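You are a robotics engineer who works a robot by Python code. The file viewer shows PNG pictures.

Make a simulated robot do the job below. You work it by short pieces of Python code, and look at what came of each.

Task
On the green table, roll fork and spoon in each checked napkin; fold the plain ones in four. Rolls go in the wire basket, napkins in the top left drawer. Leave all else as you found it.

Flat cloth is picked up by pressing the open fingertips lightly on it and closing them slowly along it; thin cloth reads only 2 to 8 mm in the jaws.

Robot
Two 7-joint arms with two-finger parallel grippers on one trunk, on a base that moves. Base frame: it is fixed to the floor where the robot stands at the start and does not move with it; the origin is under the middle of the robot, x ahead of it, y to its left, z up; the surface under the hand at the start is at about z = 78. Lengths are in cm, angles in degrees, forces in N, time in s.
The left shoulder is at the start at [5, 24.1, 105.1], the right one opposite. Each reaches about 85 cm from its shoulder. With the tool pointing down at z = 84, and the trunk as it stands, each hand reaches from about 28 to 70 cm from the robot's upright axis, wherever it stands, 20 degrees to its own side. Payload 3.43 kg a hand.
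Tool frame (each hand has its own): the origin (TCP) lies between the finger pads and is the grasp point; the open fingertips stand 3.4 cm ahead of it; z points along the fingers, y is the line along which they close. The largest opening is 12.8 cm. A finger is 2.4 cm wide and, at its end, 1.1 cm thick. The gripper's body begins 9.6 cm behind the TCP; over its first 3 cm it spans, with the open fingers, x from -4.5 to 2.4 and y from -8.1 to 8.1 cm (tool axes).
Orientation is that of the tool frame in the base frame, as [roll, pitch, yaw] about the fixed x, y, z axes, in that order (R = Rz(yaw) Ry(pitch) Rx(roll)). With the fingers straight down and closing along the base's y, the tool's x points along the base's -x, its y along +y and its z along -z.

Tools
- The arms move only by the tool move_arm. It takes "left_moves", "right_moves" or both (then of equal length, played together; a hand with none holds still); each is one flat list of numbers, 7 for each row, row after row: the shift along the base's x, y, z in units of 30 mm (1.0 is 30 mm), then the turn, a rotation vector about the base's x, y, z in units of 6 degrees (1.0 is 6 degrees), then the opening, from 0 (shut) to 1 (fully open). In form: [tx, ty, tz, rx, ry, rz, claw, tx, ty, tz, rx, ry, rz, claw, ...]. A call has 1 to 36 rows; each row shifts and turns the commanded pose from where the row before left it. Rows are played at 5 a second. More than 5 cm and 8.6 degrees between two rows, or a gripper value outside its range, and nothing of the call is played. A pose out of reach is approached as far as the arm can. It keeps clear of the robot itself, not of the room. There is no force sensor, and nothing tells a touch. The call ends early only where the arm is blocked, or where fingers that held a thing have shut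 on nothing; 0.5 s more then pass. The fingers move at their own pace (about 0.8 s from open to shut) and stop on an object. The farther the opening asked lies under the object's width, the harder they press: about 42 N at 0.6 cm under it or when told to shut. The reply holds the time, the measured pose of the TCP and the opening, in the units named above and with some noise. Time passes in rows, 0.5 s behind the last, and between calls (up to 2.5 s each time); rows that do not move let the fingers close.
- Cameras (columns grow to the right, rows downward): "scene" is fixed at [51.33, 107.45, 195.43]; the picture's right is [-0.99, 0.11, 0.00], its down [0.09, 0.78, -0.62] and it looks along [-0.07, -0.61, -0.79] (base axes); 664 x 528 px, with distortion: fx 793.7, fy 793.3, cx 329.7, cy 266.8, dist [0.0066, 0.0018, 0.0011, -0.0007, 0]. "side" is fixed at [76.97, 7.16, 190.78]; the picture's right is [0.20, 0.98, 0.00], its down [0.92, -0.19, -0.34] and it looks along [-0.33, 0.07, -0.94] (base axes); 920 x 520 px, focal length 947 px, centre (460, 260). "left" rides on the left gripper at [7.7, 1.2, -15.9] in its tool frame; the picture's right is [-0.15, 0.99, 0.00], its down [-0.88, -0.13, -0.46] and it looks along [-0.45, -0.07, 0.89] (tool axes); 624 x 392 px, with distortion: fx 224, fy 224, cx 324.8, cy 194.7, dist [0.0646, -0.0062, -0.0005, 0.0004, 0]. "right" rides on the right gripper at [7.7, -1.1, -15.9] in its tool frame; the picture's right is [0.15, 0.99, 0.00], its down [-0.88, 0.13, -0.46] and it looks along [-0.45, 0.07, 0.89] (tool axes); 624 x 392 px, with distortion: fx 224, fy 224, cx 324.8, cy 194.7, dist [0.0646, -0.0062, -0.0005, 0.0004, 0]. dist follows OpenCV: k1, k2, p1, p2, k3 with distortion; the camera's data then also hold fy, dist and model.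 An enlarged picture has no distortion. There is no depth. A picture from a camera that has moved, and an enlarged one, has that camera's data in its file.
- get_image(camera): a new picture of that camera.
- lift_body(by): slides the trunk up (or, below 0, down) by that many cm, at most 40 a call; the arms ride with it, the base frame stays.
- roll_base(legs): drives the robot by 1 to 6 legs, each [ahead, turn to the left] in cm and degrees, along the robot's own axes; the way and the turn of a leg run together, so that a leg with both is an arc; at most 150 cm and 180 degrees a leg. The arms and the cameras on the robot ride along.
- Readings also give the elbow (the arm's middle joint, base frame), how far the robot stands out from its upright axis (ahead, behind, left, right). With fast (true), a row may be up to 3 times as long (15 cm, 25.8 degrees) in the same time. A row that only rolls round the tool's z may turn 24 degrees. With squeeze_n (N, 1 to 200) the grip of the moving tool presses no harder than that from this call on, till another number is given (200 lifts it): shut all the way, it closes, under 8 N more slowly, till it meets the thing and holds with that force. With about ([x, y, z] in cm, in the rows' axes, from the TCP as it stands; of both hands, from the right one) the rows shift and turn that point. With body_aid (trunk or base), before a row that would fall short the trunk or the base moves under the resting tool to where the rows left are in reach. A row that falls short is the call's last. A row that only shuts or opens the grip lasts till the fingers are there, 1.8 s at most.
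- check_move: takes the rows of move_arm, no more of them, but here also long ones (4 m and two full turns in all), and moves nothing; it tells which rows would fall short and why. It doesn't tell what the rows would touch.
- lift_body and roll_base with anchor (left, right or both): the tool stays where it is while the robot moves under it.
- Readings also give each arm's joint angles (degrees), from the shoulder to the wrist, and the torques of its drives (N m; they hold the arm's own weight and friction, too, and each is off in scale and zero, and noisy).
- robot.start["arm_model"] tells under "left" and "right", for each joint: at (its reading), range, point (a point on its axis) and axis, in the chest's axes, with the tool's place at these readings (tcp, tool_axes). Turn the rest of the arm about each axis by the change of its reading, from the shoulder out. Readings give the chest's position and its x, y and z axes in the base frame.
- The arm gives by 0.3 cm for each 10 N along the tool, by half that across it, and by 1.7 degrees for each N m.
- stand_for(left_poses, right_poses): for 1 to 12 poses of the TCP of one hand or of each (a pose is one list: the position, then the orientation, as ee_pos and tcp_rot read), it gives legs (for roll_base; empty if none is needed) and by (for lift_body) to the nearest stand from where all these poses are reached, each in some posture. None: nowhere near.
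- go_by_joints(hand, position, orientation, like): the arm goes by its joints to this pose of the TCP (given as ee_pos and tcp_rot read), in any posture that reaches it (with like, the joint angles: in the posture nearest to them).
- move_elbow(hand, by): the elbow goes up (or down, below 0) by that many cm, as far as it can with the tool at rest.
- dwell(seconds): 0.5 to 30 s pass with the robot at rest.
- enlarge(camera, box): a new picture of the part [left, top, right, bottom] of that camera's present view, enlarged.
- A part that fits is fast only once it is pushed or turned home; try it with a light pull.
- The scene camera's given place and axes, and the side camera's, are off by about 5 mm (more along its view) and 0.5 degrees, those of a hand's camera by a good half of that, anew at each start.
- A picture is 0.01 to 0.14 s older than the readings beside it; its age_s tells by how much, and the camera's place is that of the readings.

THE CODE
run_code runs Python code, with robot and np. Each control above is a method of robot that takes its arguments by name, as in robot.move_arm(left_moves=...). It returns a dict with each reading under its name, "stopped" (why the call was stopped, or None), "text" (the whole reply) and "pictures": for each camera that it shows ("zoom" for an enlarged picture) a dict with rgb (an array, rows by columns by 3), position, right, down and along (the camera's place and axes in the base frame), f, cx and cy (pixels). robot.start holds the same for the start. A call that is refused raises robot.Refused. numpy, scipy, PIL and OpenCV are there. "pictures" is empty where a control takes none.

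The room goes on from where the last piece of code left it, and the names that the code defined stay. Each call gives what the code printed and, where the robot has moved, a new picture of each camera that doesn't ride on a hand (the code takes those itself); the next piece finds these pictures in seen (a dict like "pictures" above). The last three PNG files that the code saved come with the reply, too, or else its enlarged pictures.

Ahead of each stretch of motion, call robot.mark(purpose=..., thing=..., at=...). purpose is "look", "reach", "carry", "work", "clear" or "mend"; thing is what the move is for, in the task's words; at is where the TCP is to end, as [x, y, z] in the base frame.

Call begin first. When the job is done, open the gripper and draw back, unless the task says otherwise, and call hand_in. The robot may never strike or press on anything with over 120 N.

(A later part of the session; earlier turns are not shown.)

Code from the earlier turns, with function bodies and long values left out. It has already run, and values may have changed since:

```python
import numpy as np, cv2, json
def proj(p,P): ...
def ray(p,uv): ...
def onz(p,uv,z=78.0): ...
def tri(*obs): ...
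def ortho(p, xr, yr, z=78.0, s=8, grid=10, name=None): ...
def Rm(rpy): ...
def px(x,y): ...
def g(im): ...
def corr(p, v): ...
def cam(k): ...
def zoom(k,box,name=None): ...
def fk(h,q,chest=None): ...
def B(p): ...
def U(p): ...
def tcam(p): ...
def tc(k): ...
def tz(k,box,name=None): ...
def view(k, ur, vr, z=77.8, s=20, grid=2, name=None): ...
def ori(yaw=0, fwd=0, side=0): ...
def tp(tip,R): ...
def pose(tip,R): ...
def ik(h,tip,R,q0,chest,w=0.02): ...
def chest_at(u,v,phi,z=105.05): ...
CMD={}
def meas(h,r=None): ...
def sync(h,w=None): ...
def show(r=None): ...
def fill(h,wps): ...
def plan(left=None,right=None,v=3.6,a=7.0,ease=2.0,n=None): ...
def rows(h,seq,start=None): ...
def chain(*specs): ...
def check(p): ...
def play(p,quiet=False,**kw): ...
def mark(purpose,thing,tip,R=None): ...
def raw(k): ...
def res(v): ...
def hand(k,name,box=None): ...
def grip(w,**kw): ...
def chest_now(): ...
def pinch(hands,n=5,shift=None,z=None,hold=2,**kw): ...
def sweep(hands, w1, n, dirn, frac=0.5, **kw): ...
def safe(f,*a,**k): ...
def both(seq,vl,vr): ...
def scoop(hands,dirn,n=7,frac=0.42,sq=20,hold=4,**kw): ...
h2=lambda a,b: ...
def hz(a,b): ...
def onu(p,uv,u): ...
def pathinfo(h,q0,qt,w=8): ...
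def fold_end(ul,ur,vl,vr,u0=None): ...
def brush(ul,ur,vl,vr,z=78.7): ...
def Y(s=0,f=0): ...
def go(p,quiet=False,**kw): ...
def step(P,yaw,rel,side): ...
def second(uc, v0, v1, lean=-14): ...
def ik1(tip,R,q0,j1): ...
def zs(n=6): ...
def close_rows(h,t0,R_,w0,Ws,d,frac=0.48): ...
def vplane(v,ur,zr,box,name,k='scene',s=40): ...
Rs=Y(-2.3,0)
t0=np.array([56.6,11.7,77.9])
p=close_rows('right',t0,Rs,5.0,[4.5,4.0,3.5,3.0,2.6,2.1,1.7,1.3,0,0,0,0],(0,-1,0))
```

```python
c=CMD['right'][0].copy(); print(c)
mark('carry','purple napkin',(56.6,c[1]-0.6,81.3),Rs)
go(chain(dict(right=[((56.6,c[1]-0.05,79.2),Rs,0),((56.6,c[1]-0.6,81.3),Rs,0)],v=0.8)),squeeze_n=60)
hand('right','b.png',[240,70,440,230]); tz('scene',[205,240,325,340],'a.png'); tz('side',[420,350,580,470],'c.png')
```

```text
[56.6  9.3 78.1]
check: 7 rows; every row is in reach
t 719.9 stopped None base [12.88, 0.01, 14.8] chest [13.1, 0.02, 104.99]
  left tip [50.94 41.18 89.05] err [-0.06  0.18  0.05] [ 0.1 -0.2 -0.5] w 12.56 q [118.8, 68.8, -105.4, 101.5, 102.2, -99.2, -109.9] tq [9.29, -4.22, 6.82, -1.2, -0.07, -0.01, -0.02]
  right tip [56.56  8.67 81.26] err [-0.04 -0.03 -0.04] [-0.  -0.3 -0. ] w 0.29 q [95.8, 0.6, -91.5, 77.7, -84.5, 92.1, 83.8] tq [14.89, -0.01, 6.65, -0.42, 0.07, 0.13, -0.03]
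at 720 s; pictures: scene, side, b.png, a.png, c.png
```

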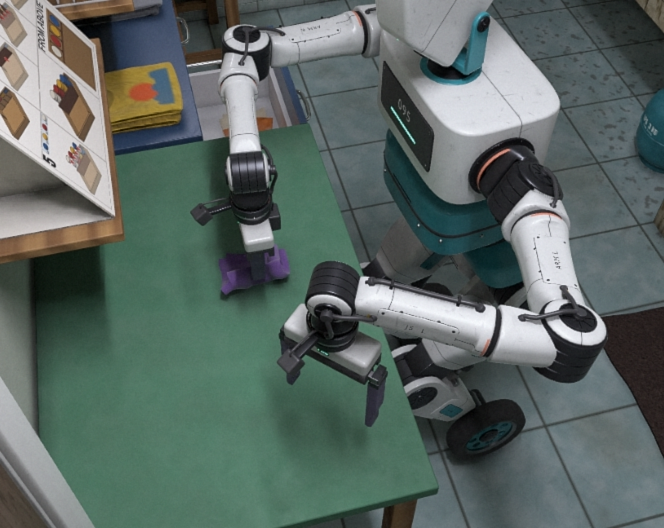

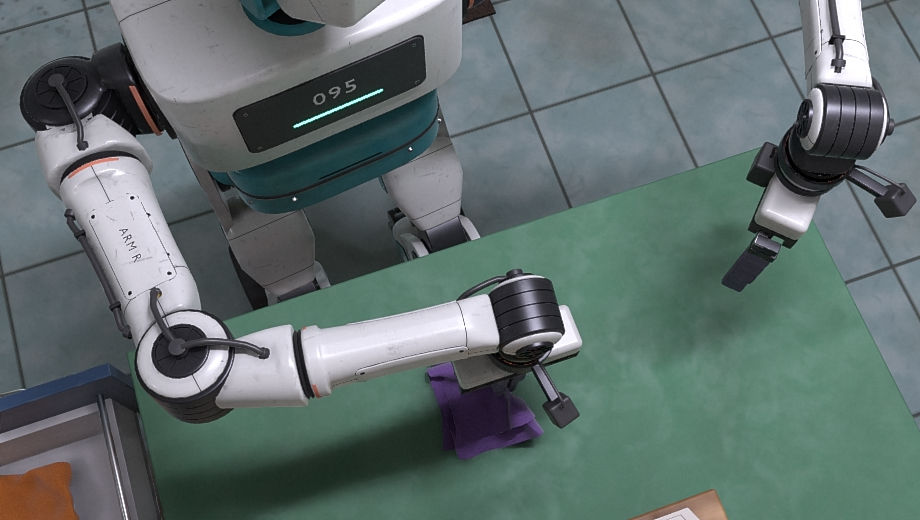

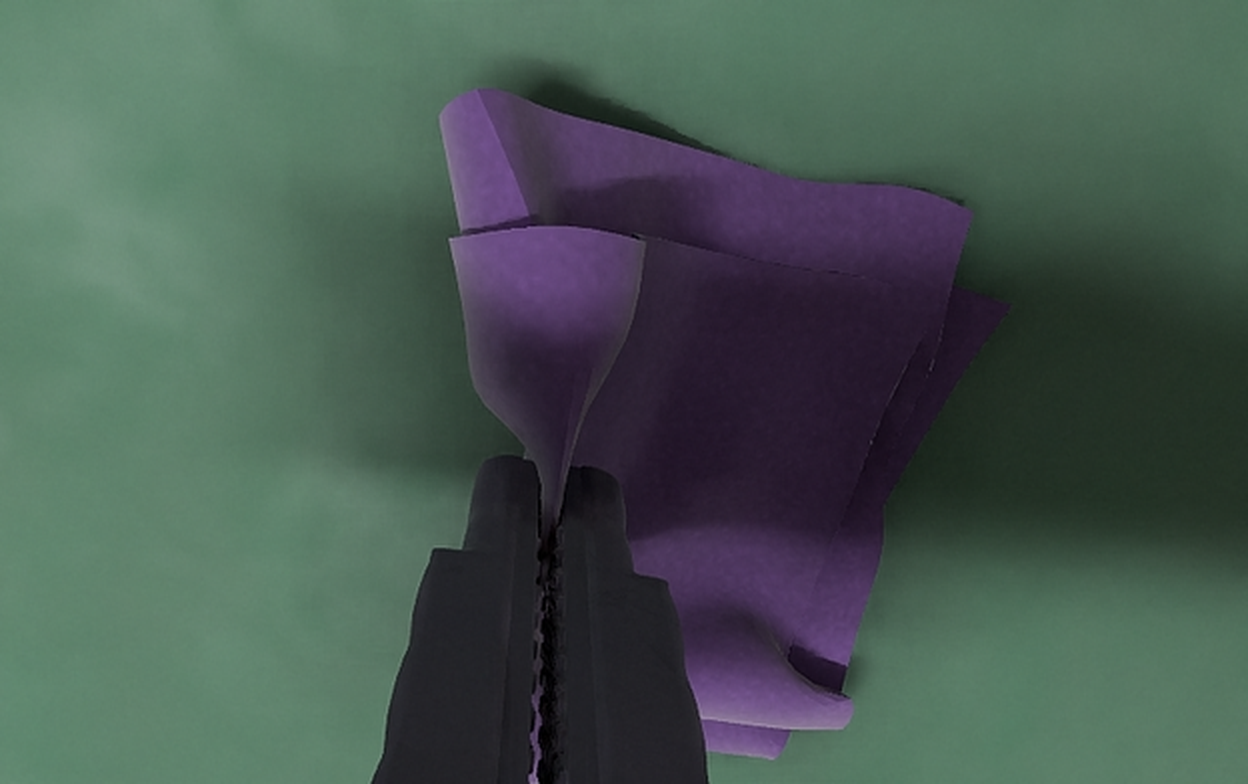

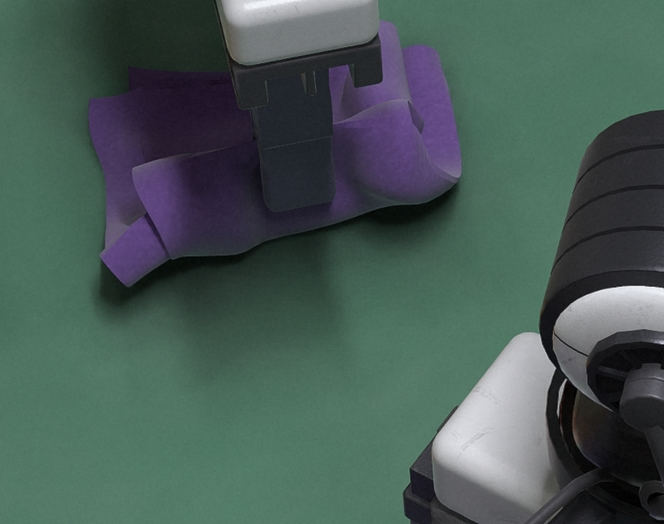

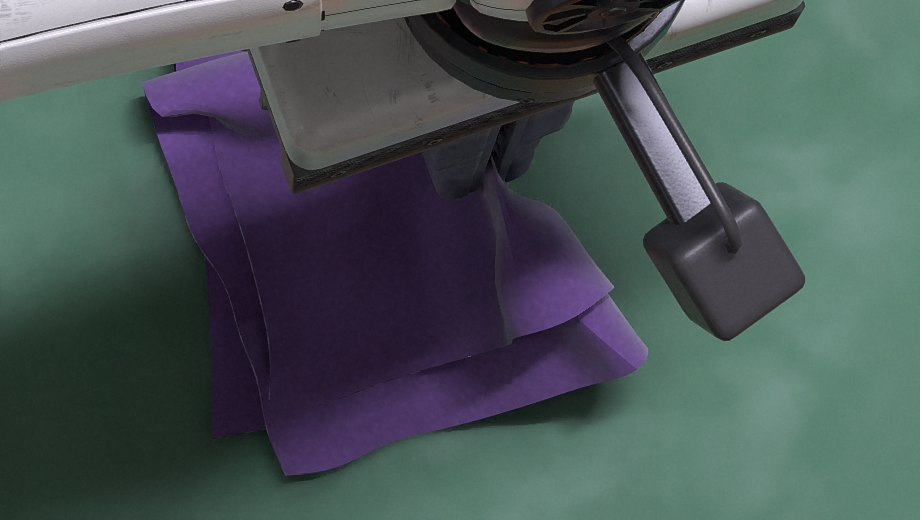

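```python
mark('carry','purple napkin',(56.3,1.5,90.5),Y(-2,0))
go(chain(dict(right=[((56.6,6.8,84.8),Rs,0),((56.5,4.2,88),Rs,0),((56.3,1.5,90.5),Y(-2,0),0)],v=1.2)),squeeze_n=60)
hand('right','b.png',[240,90,420,230]); tz('scene',[205,200,325,310],'a.png'); tz('side',[380,350,540,470],'c.png')
```

```text
check: 12 rows; every row is in reach
t 722.6 stopped None base [12.88, 0.01, 14.8] chest [13.1, 0.02, 104.99]
  left tip [50.94 41.19 89.04] err [-0.06  0.19  0.04] [ 0.1 -0.2 -0.5] w 12.56 q [118.8, 68.8, -105.4, 101.5, 102.2, -99.2, -109.9] tq [9.7, -4.55, 6.58, -1.41, -0.08, 0.0, 0.01]
  right tip [56.2   1.56 90.5 ] err [-0.1   0.06  0.  ] [-0.   0.2  0.1] w 0.29 q [103.8, 12.9, -84.7, 87.8, -76.8, 100.7, 83.2] tq [14.56, 0.27, 6.49, -0.96, -0.03, 0.13, 0.03]
at 723 s; pictures: scene, side, b.png, a.png, c.png
```

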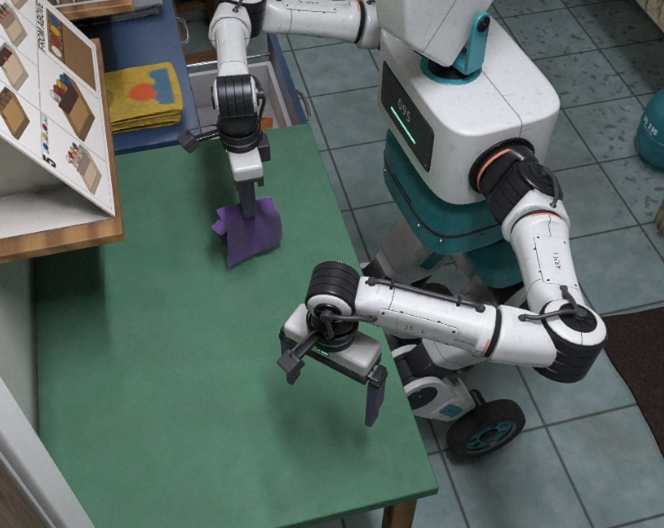

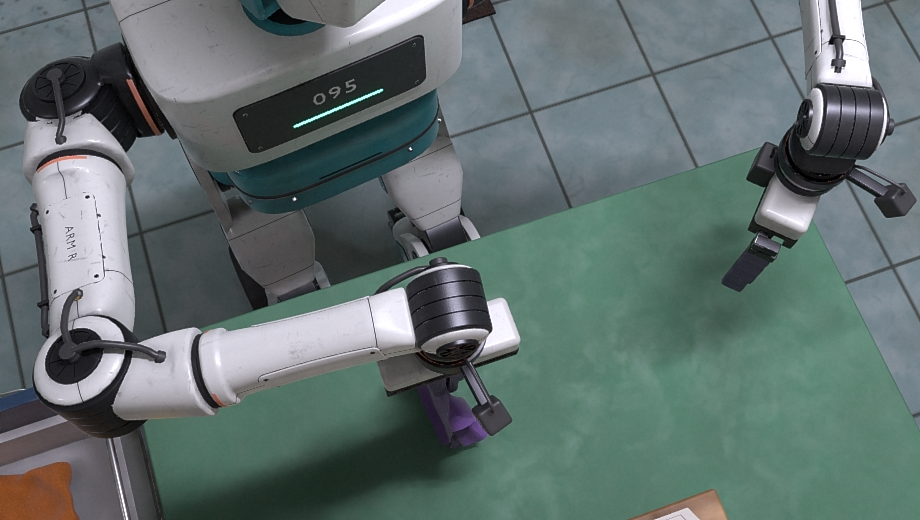

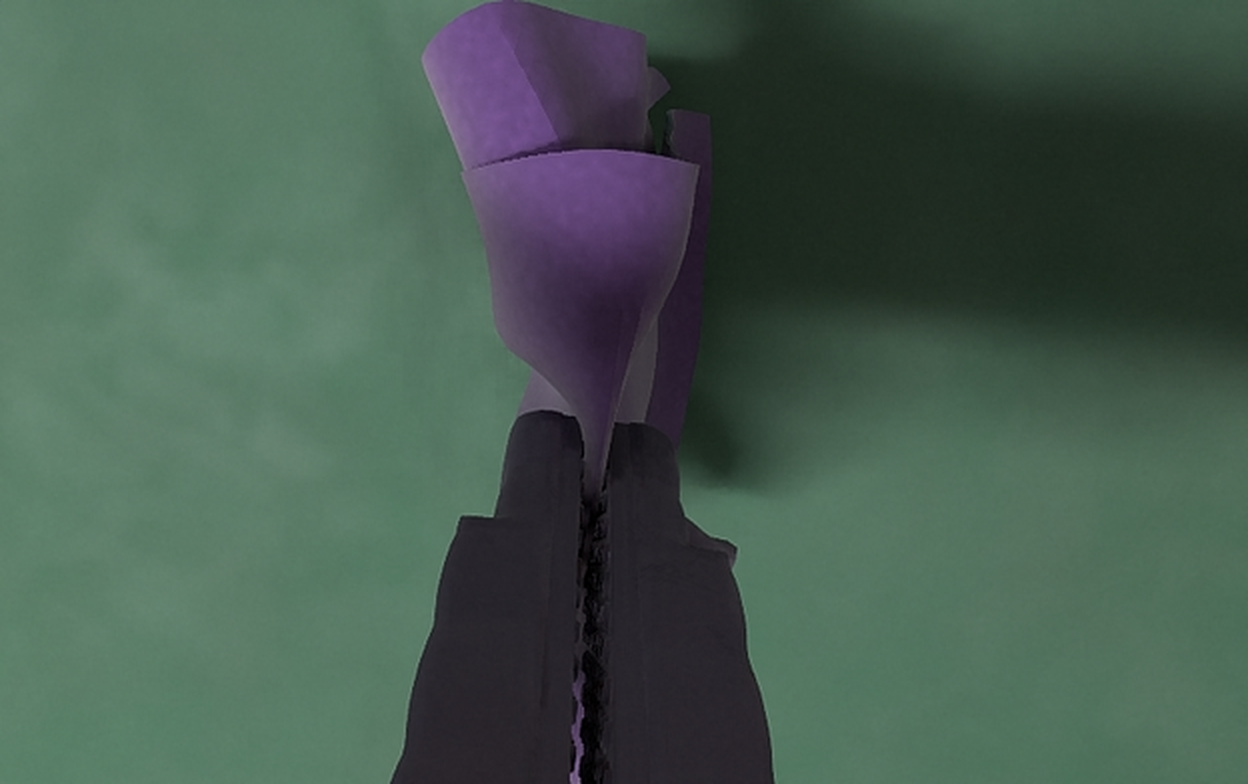

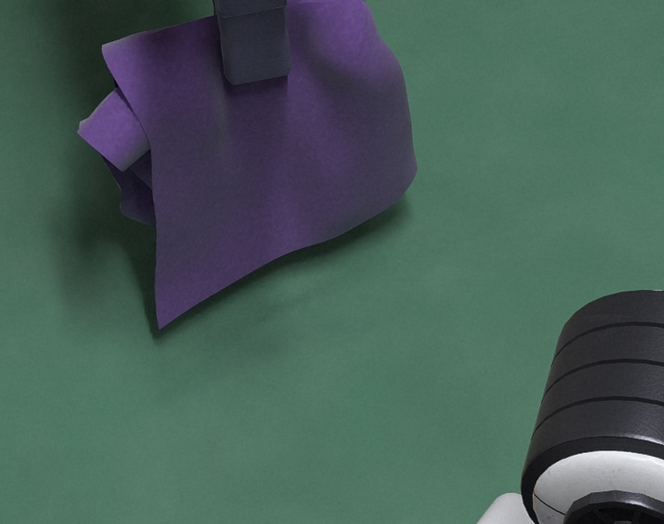

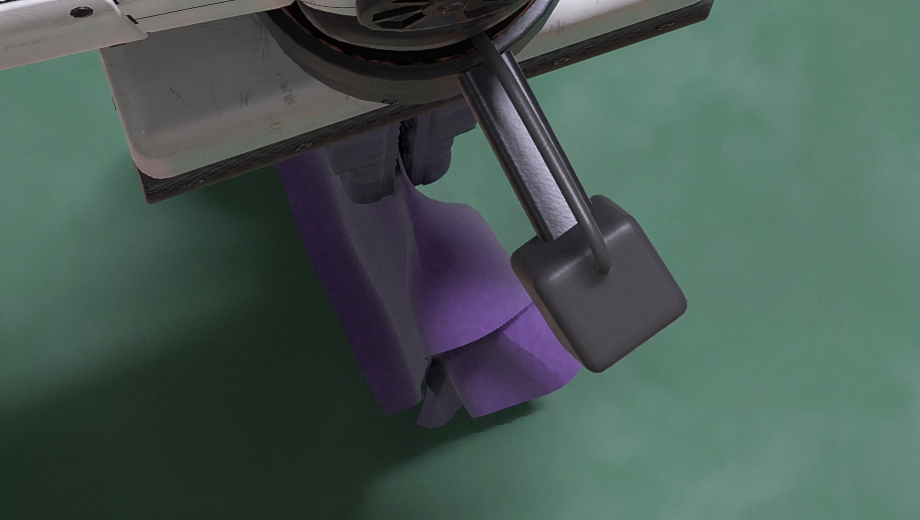

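```python
mark('carry','purple napkin',(49.2,-66.0,71.0),Y(-6,0))
W=[((54,-15,91.6),Y(-1,0)),((52.5,-35,91.4),Y(0,0)),((50.3,-50,88.8),Y(-2,0)),((49.3,-62,83),Y(-5,0)),((49.2,-65.6,76),Y(-6,0)),((49.2,-66,71.0),Y(-6,0))]
go(chain(dict(right=[(t,R,0) for t,R in W],v=2.4,ease=4)),squeeze_n=60)
tz('scene',[190,60,290,145],'a.png'); hand('right','b.png',[230,60,430,230])
```

```text
check: 37 rows; every row is in reach
t 731.6 stopped None base [12.88, 0.01, 14.8] chest [13.1, 0.02, 105.0]
  left tip [50.94 41.19 89.04] err [-0.06  0.19  0.04] [ 0.1 -0.2 -0.5] w 12.56 q [120.2, 68.7, -107.3, 101.5, 102.6, -98.6, -110.1] tq [9.66, -4.54, 6.61, -1.21, -0.11, -0.02, 0.0]
  right tip [ 49.21 -66.03  71.  ] err [ 0.01 -0.03 -0.  ] [-0.  -0.1 -0. ] w 0.29 q [94.3, 100.7, -106.4, 84.0, -95.6, 76.8, -8.6] tq [3.0, -0.63, 6.99, 0.22, -0.21, 0.06, 0.05]
at 732 s; pictures: scene, side, a.png, b.png
```

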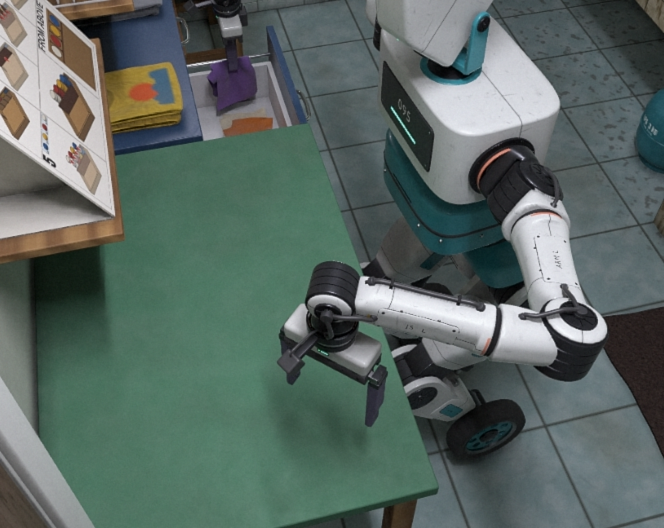

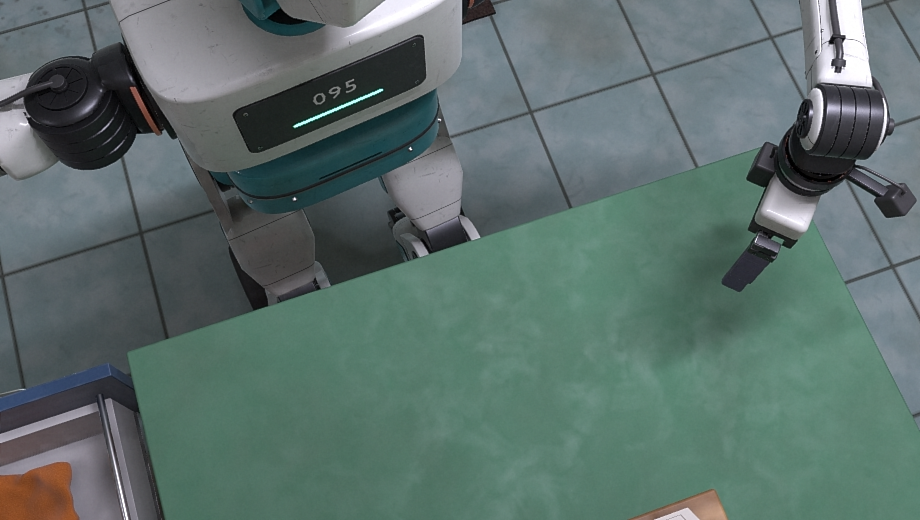

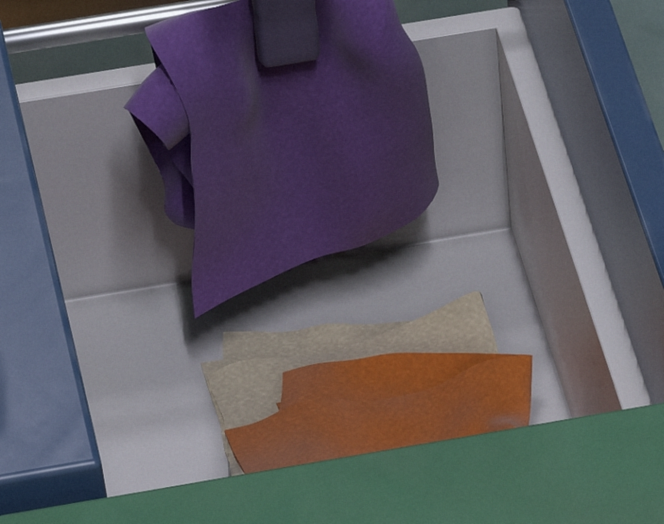

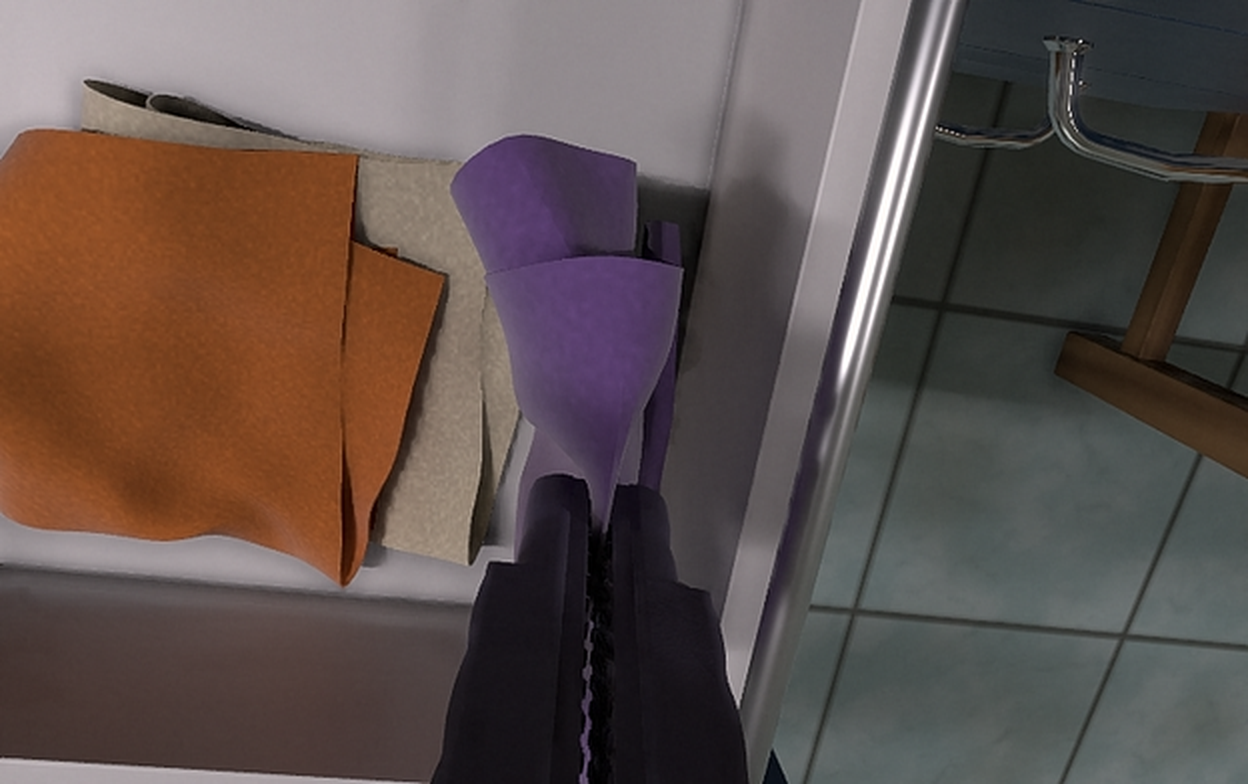

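```python
ps=tz('scene',[190,60,290,145])
def ray(p,x,y):
    d=p['along']+p['right']*(x-p['cx'])/p['f']+p['down']*(y-p['cy'])/p['f']; return p['position'],d
for nm,(x,y) in dict(L4far=(195,318),mid=(300,262),mid2=(370,245),near=(437,195),innerlow=(180,226)).items():
    o,d=ray(ps,x,y); print(nm,[ (o+d*(v-o[1])/d[1]).round(1).tolist() for v in (-64,-66,-68)])
hand('right','b.png',[290,80,370,200])
```

```text
L4far [[54.5, -64.0, 59.0], [54.4, -66.0, 57.3], [54.3, -68.0, 55.6]]
mid [[49.8, -64.0, 61.0], [49.6, -66.0, 59.4], [49.4, -68.0, 57.7]]
mid2 [[46.8, -64.0, 61.3], [46.6, -66.0, 59.7], [46.4, -68.0, 58.0]]
near [[43.8, -64.0, 63.4], [43.5, -66.0, 61.7], [43.3, -68.0, 60.1]]
innerlow [[54.6, -64.0, 63.9], [54.5, -66.0, 62.3], [54.3, -68.0, 60.7]]
at 732 s; pictures: b.png
```

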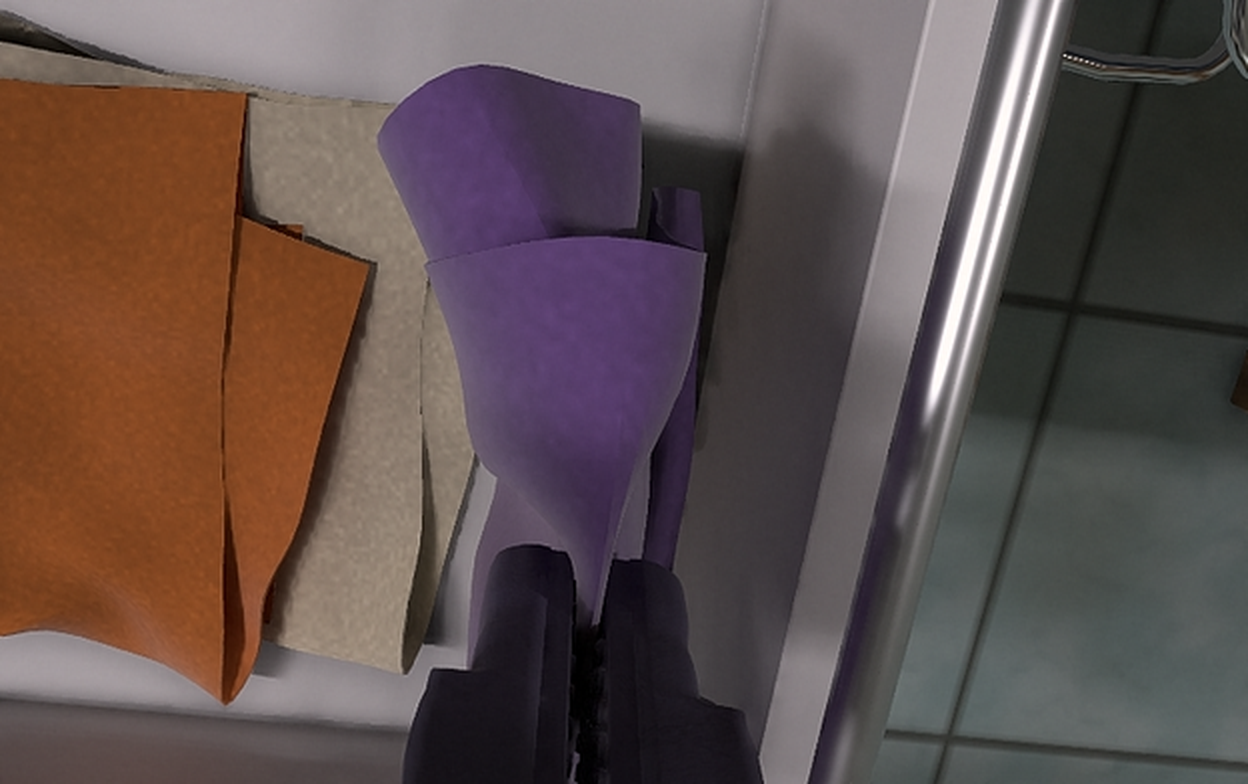

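```python
mark('carry','purple napkin',(49.2,-54.4,59.2),Y(-4,0))
go(chain(dict(right=[((49.2,-65.0,69.8),Y(-6,0),0),((49.2,-63.5,67.7),Y(-6,0),0),((49.2,-60.8,65.6),Y(-6,0),0),((49.2,-58.2,62.9),Y(-5,0),0)],v=1.0)),squeeze_n=60)
hand('right','b.png',[250,70,450,230]); tz('scene',[210,88,275,140],'a.png')
```

```text
check: 14 rows; every row is in reach
t 734.9 stopped None base [12.88, 0.01, 14.8] chest [13.1, 0.02, 105.0]
  left tip [50.94 41.19 89.04] err [-0.06  0.19  0.04] [ 0.1 -0.2 -0.5] w 12.56 q [120.2, 68.7, -107.3, 101.5, 102.6, -98.6, -110.1] tq [9.51, -4.75, 6.86, -1.32, -0.07, -0.01, 0.02]
  right tip [ 49.17 -58.17  62.9 ] err [-0.03  0.03  0.  ] [-0.2 -0.2 -0. ] w 0.29 q [85.9, 96.4, -114.8, 94.5, -97.8, 61.7, 8.0] tq [4.72, 0.44, 6.42, 0.29, -0.06, 0.1, -0.01]
at 735 s; pictures: scene, side, b.png, a.png
```

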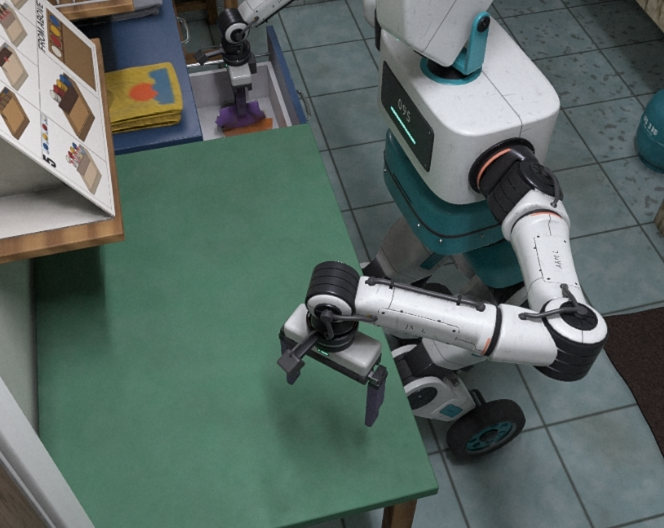

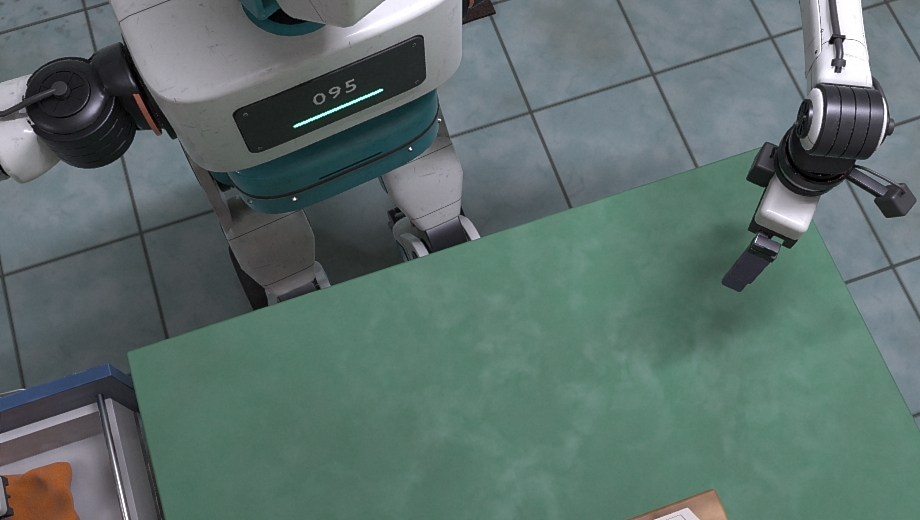

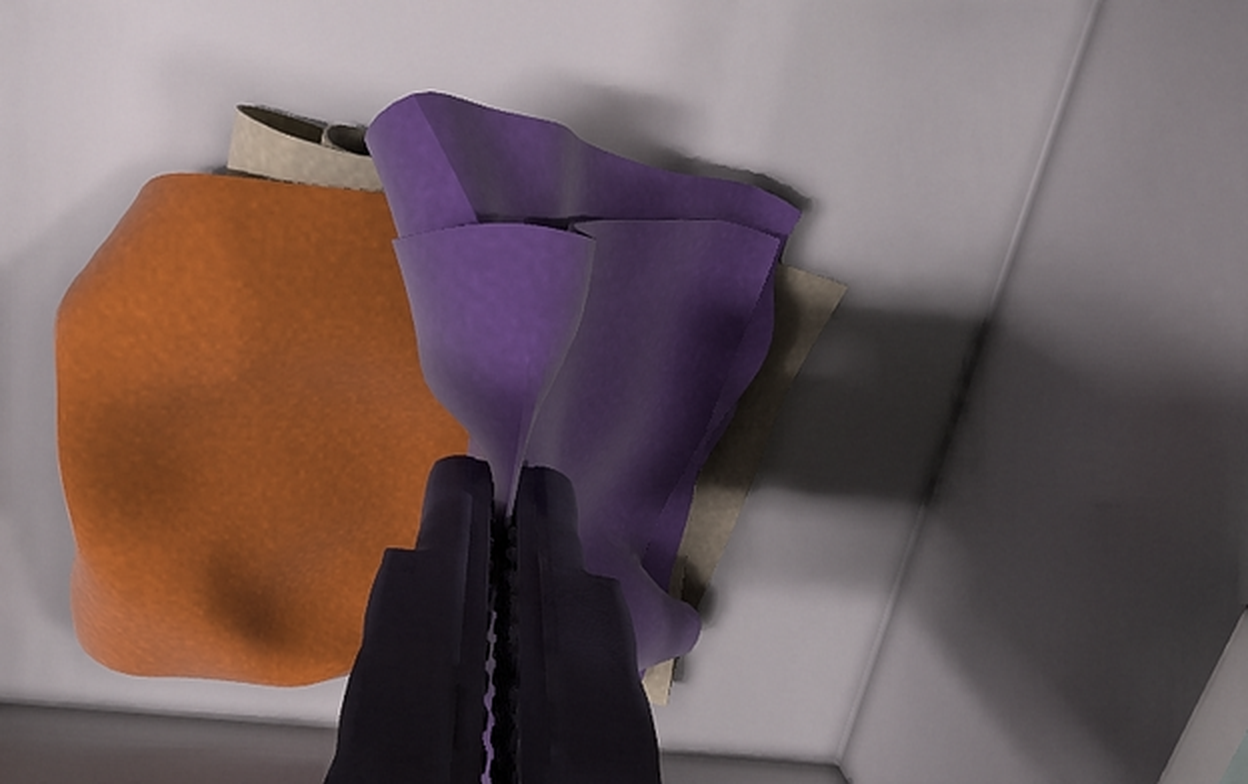

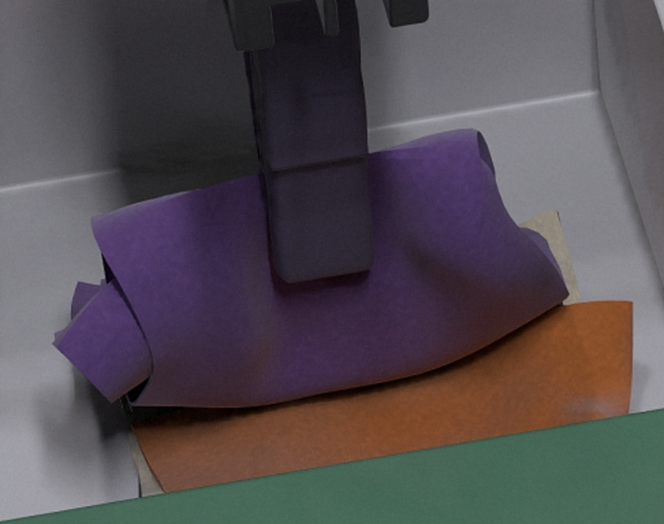

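```python
go(chain(dict(right=[((49.2,-56.2,60.7),Y(-4.5,0),0),((49.2,-54.6,59.0),Y(-4,0),0)],v=0.9)),squeeze_n=60)
hand('right','b.png',[250,70,450,230]); tz('scene',[210,92,275,144],'a.png')
```

```text
check: 8 rows; every row is in reach
t 736.9 stopped None base [12.88, 0.01, 14.8] chest [13.1, 0.02, 105.0]
  left tip [50.94 41.19 89.04] err [-0.06  0.19  0.04] [ 0.1 -0.2 -0.5] w 12.56 q [120.2, 68.7, -107.3, 101.5, 102.6, -98.6, -110.1] tq [9.6, -4.83, 6.71, -1.36, -0.05, -0.02, -0.04]
  right tip [ 49.27 -54.58  59.02] err [0.07 0.02 0.02] [-0.2 -0.   0.1] w 0.29 q [81.6, 91.2, -118.3, 95.7, -99.0, 54.5, 15.3] tq [4.4, 1.52, 5.52, 0.15, 0.05, 0.07, 0.0]
at 737 s; pictures: scene, side, b.png, a.png
```

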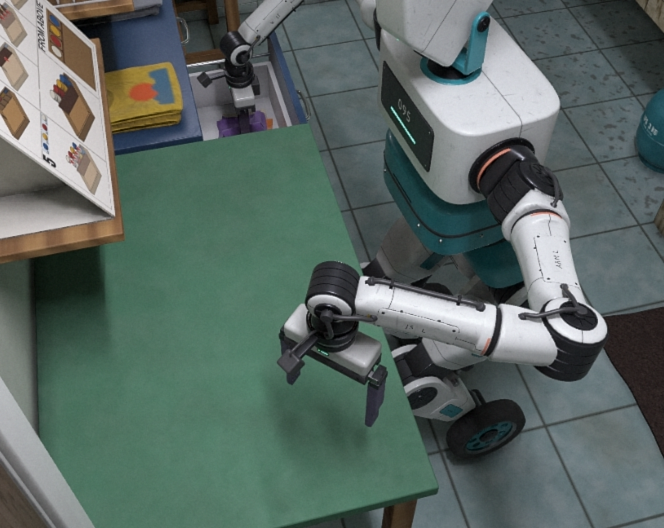

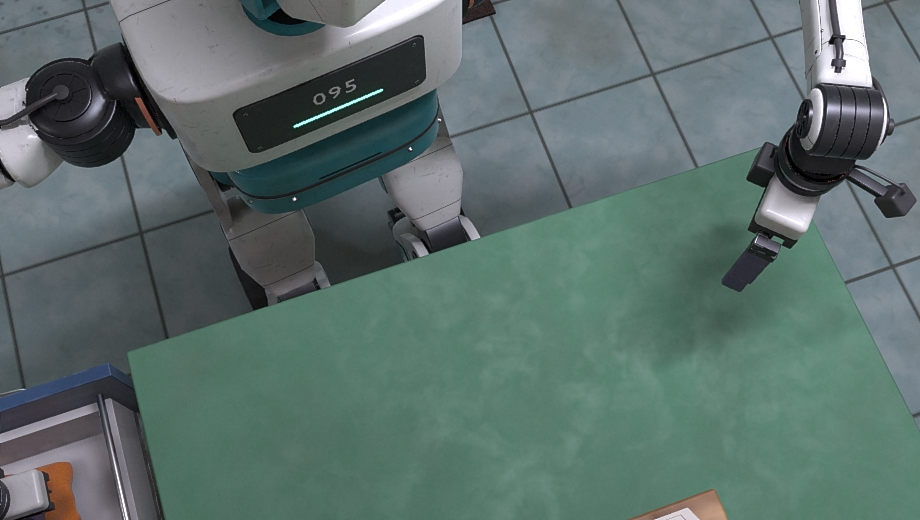

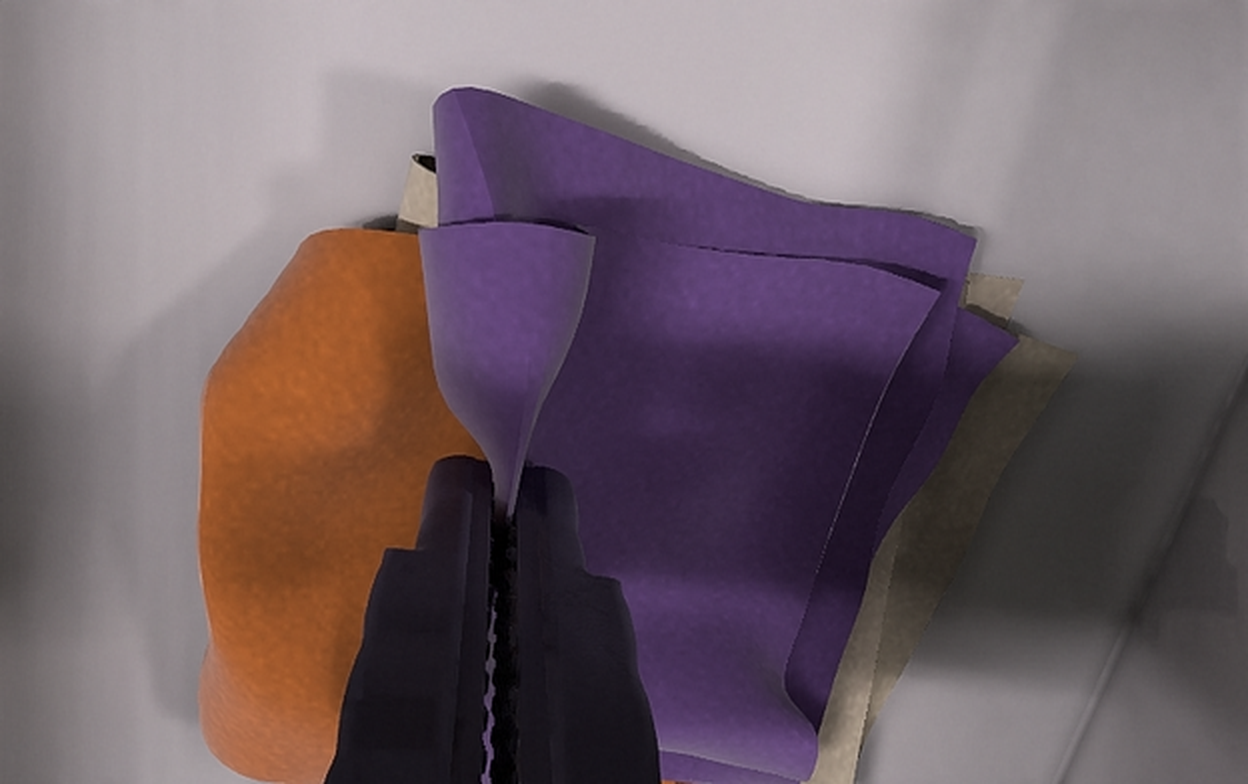

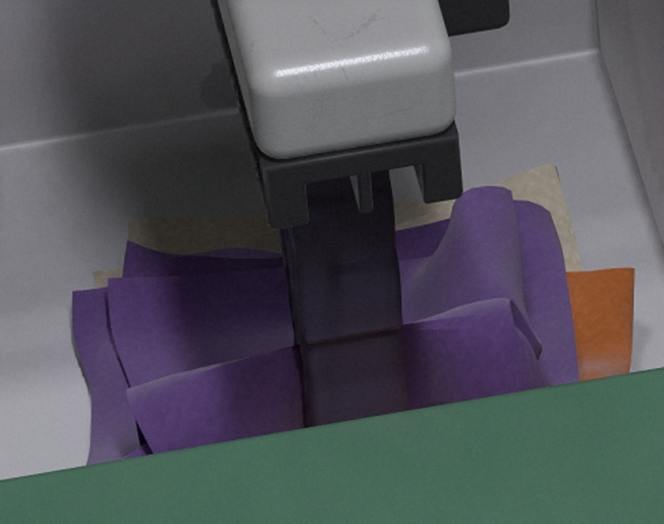

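```python
mark('clear','purple napkin',(49.2,-52.8,58.8),Y(0,0))
go(chain(dict(right=[((49.2,-54.4,58.9),Y(-3,0),3.8)],n=1),dict(right=[((49.2,-52.8,58.8),Y(0,0),3.8)],n=3)))
hand('right','b.png',[250,70,450,230]); tz('scene',[210,92,275,144],'a.png'); tz('side',[0,440,100,520],'c.png')
```

```text
check: 4 rows; every row is in reach
t 738.4 stopped None base [12.88, 0.01, 14.8] chest [13.09, 0.02, 105.0]
  left tip [50.94 41.19 89.04] err [-0.06  0.19  0.04] [ 0.1 -0.2 -0.5] w 12.56 q [120.2, 68.7, -107.3, 101.5, 102.6, -98.6, -110.1] tq [9.52, -4.48, 6.45, -1.25, -0.07, -0.01, -0.01]
  right tip [ 49.17 -52.82  58.82] err [-0.03 -0.02  0.02] [ 0.1 -0.2  0. ] w 3.78 q [81.0, 91.4, -118.0, 95.4, -93.7, 53.0, 11.9] tq [4.64, 2.46, 5.53, 0.43, 0.0, -0.04, -0.02]
at 738 s; pictures: scene, side, b.png, a.png, c.png
```

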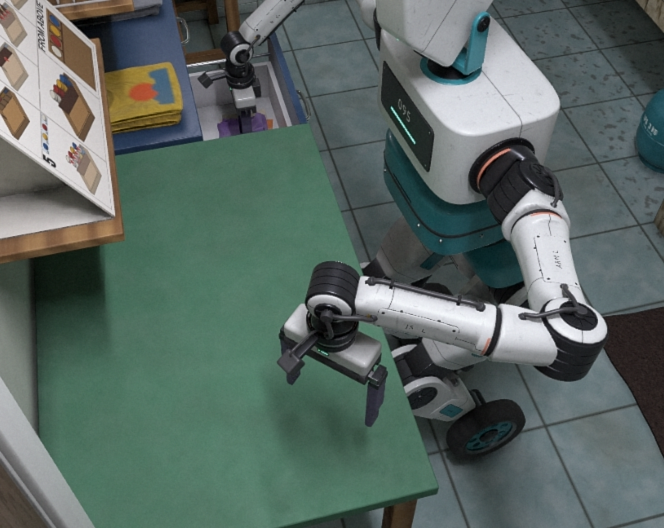

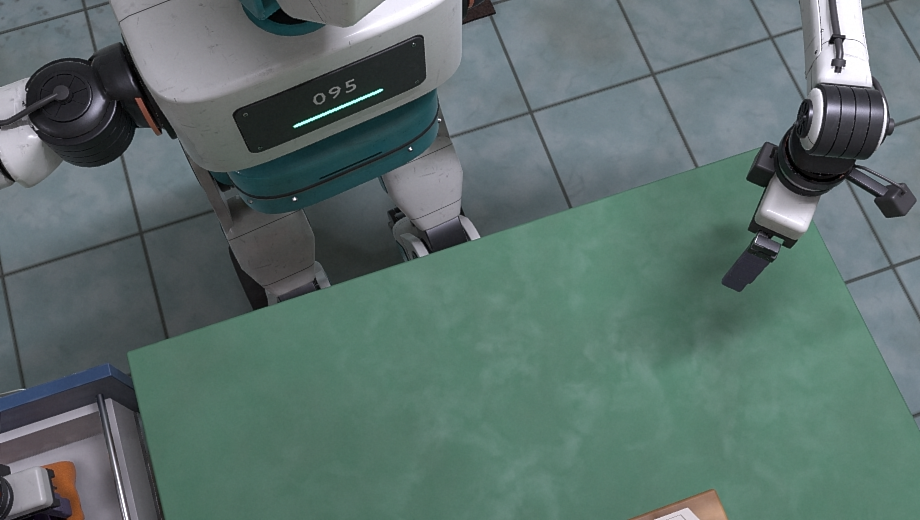

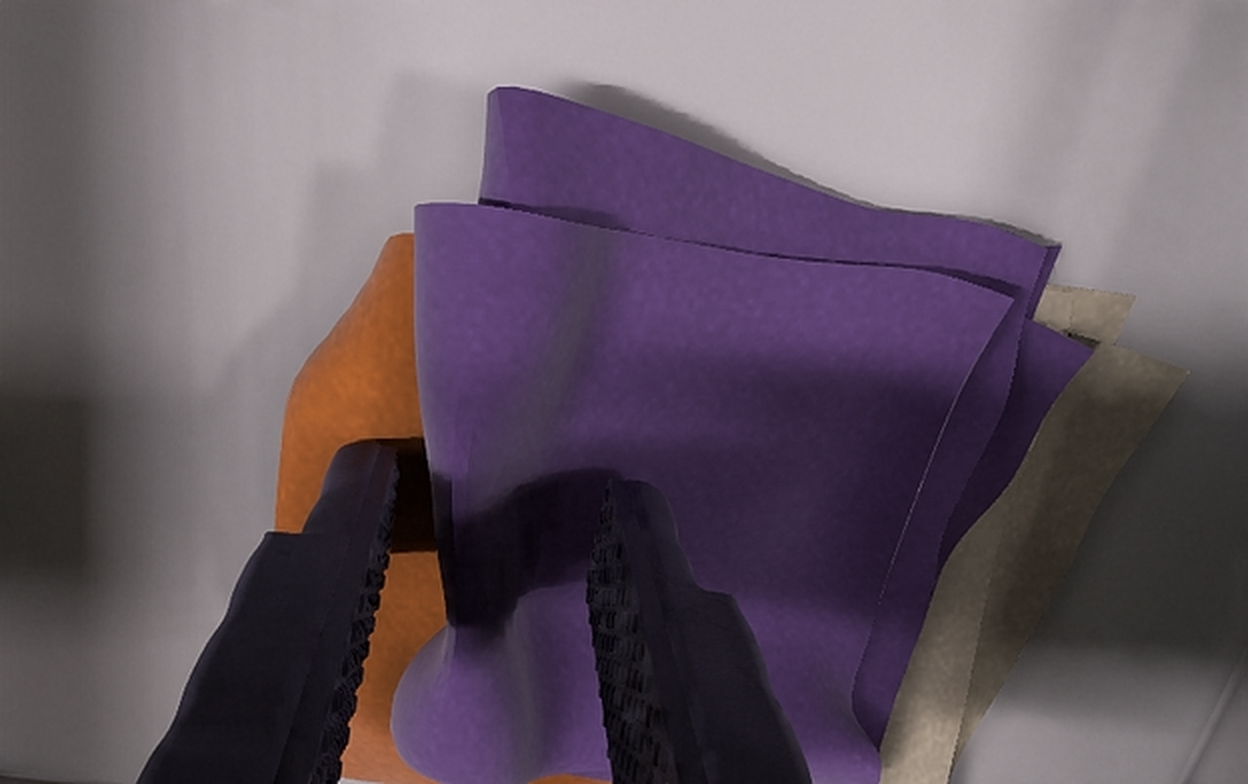

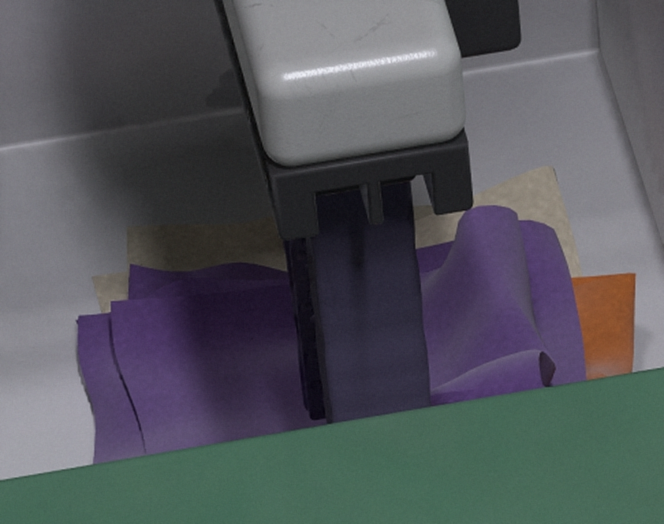

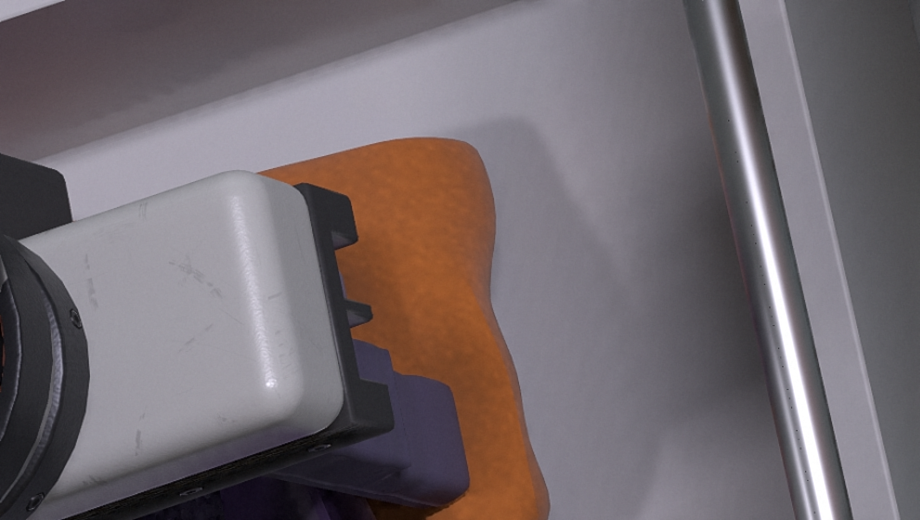

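```python
mark('clear','purple napkin',(47.6,-50.5,65),Y(0,0))
go(chain(dict(right=[((48.2,-51.8,59.0),Y(1,-1),3.8),((47.4,-49.6,59.1),Y(4,-2),3.8)],v=0.7),
         dict(right=[((47.4,-49.6,61.4),Y(4,-2),3.8),((47.6,-51.5,65.5),Y(0,-1),3.8)],v=1.8)))
tz('scene',[210,92,275,144],'a.png'); tz('side',[0,440,100,520],'b.png'); view('right',(38,60),(-70,-44),z=57.3,s=36,name='c.png')
```

```text
check: 14 rows; every row is in reach
t 741.5 stopped None base [12.88, 0.01, 14.8] chest [13.09, 0.03, 104.96]
  left tip [50.94 41.19 89.03] err [-0.06  0.19  0.03] [ 0.1 -0.1 -0.5] w 12.56 q [120.3, 68.7, -107.2, 101.5, 102.6, -98.6, -110.1] tq [9.68, -4.29, 6.75, -1.12, -0.07, -0.01, -0.03]
  right tip [ 47.59 -51.54  65.55] err [-0.01 -0.04  0.05] [-0.  -0.1 -0. ] w 3.78 q [90.5, 100.4, -113.7, 106.0, -96.6, 68.6, 13.7] tq [3.05, -0.48, 6.18, 0.72, -0.07, 0.04, 0.05]
at 742 s; pictures: scene, side, a.png, b.png, c.png
```

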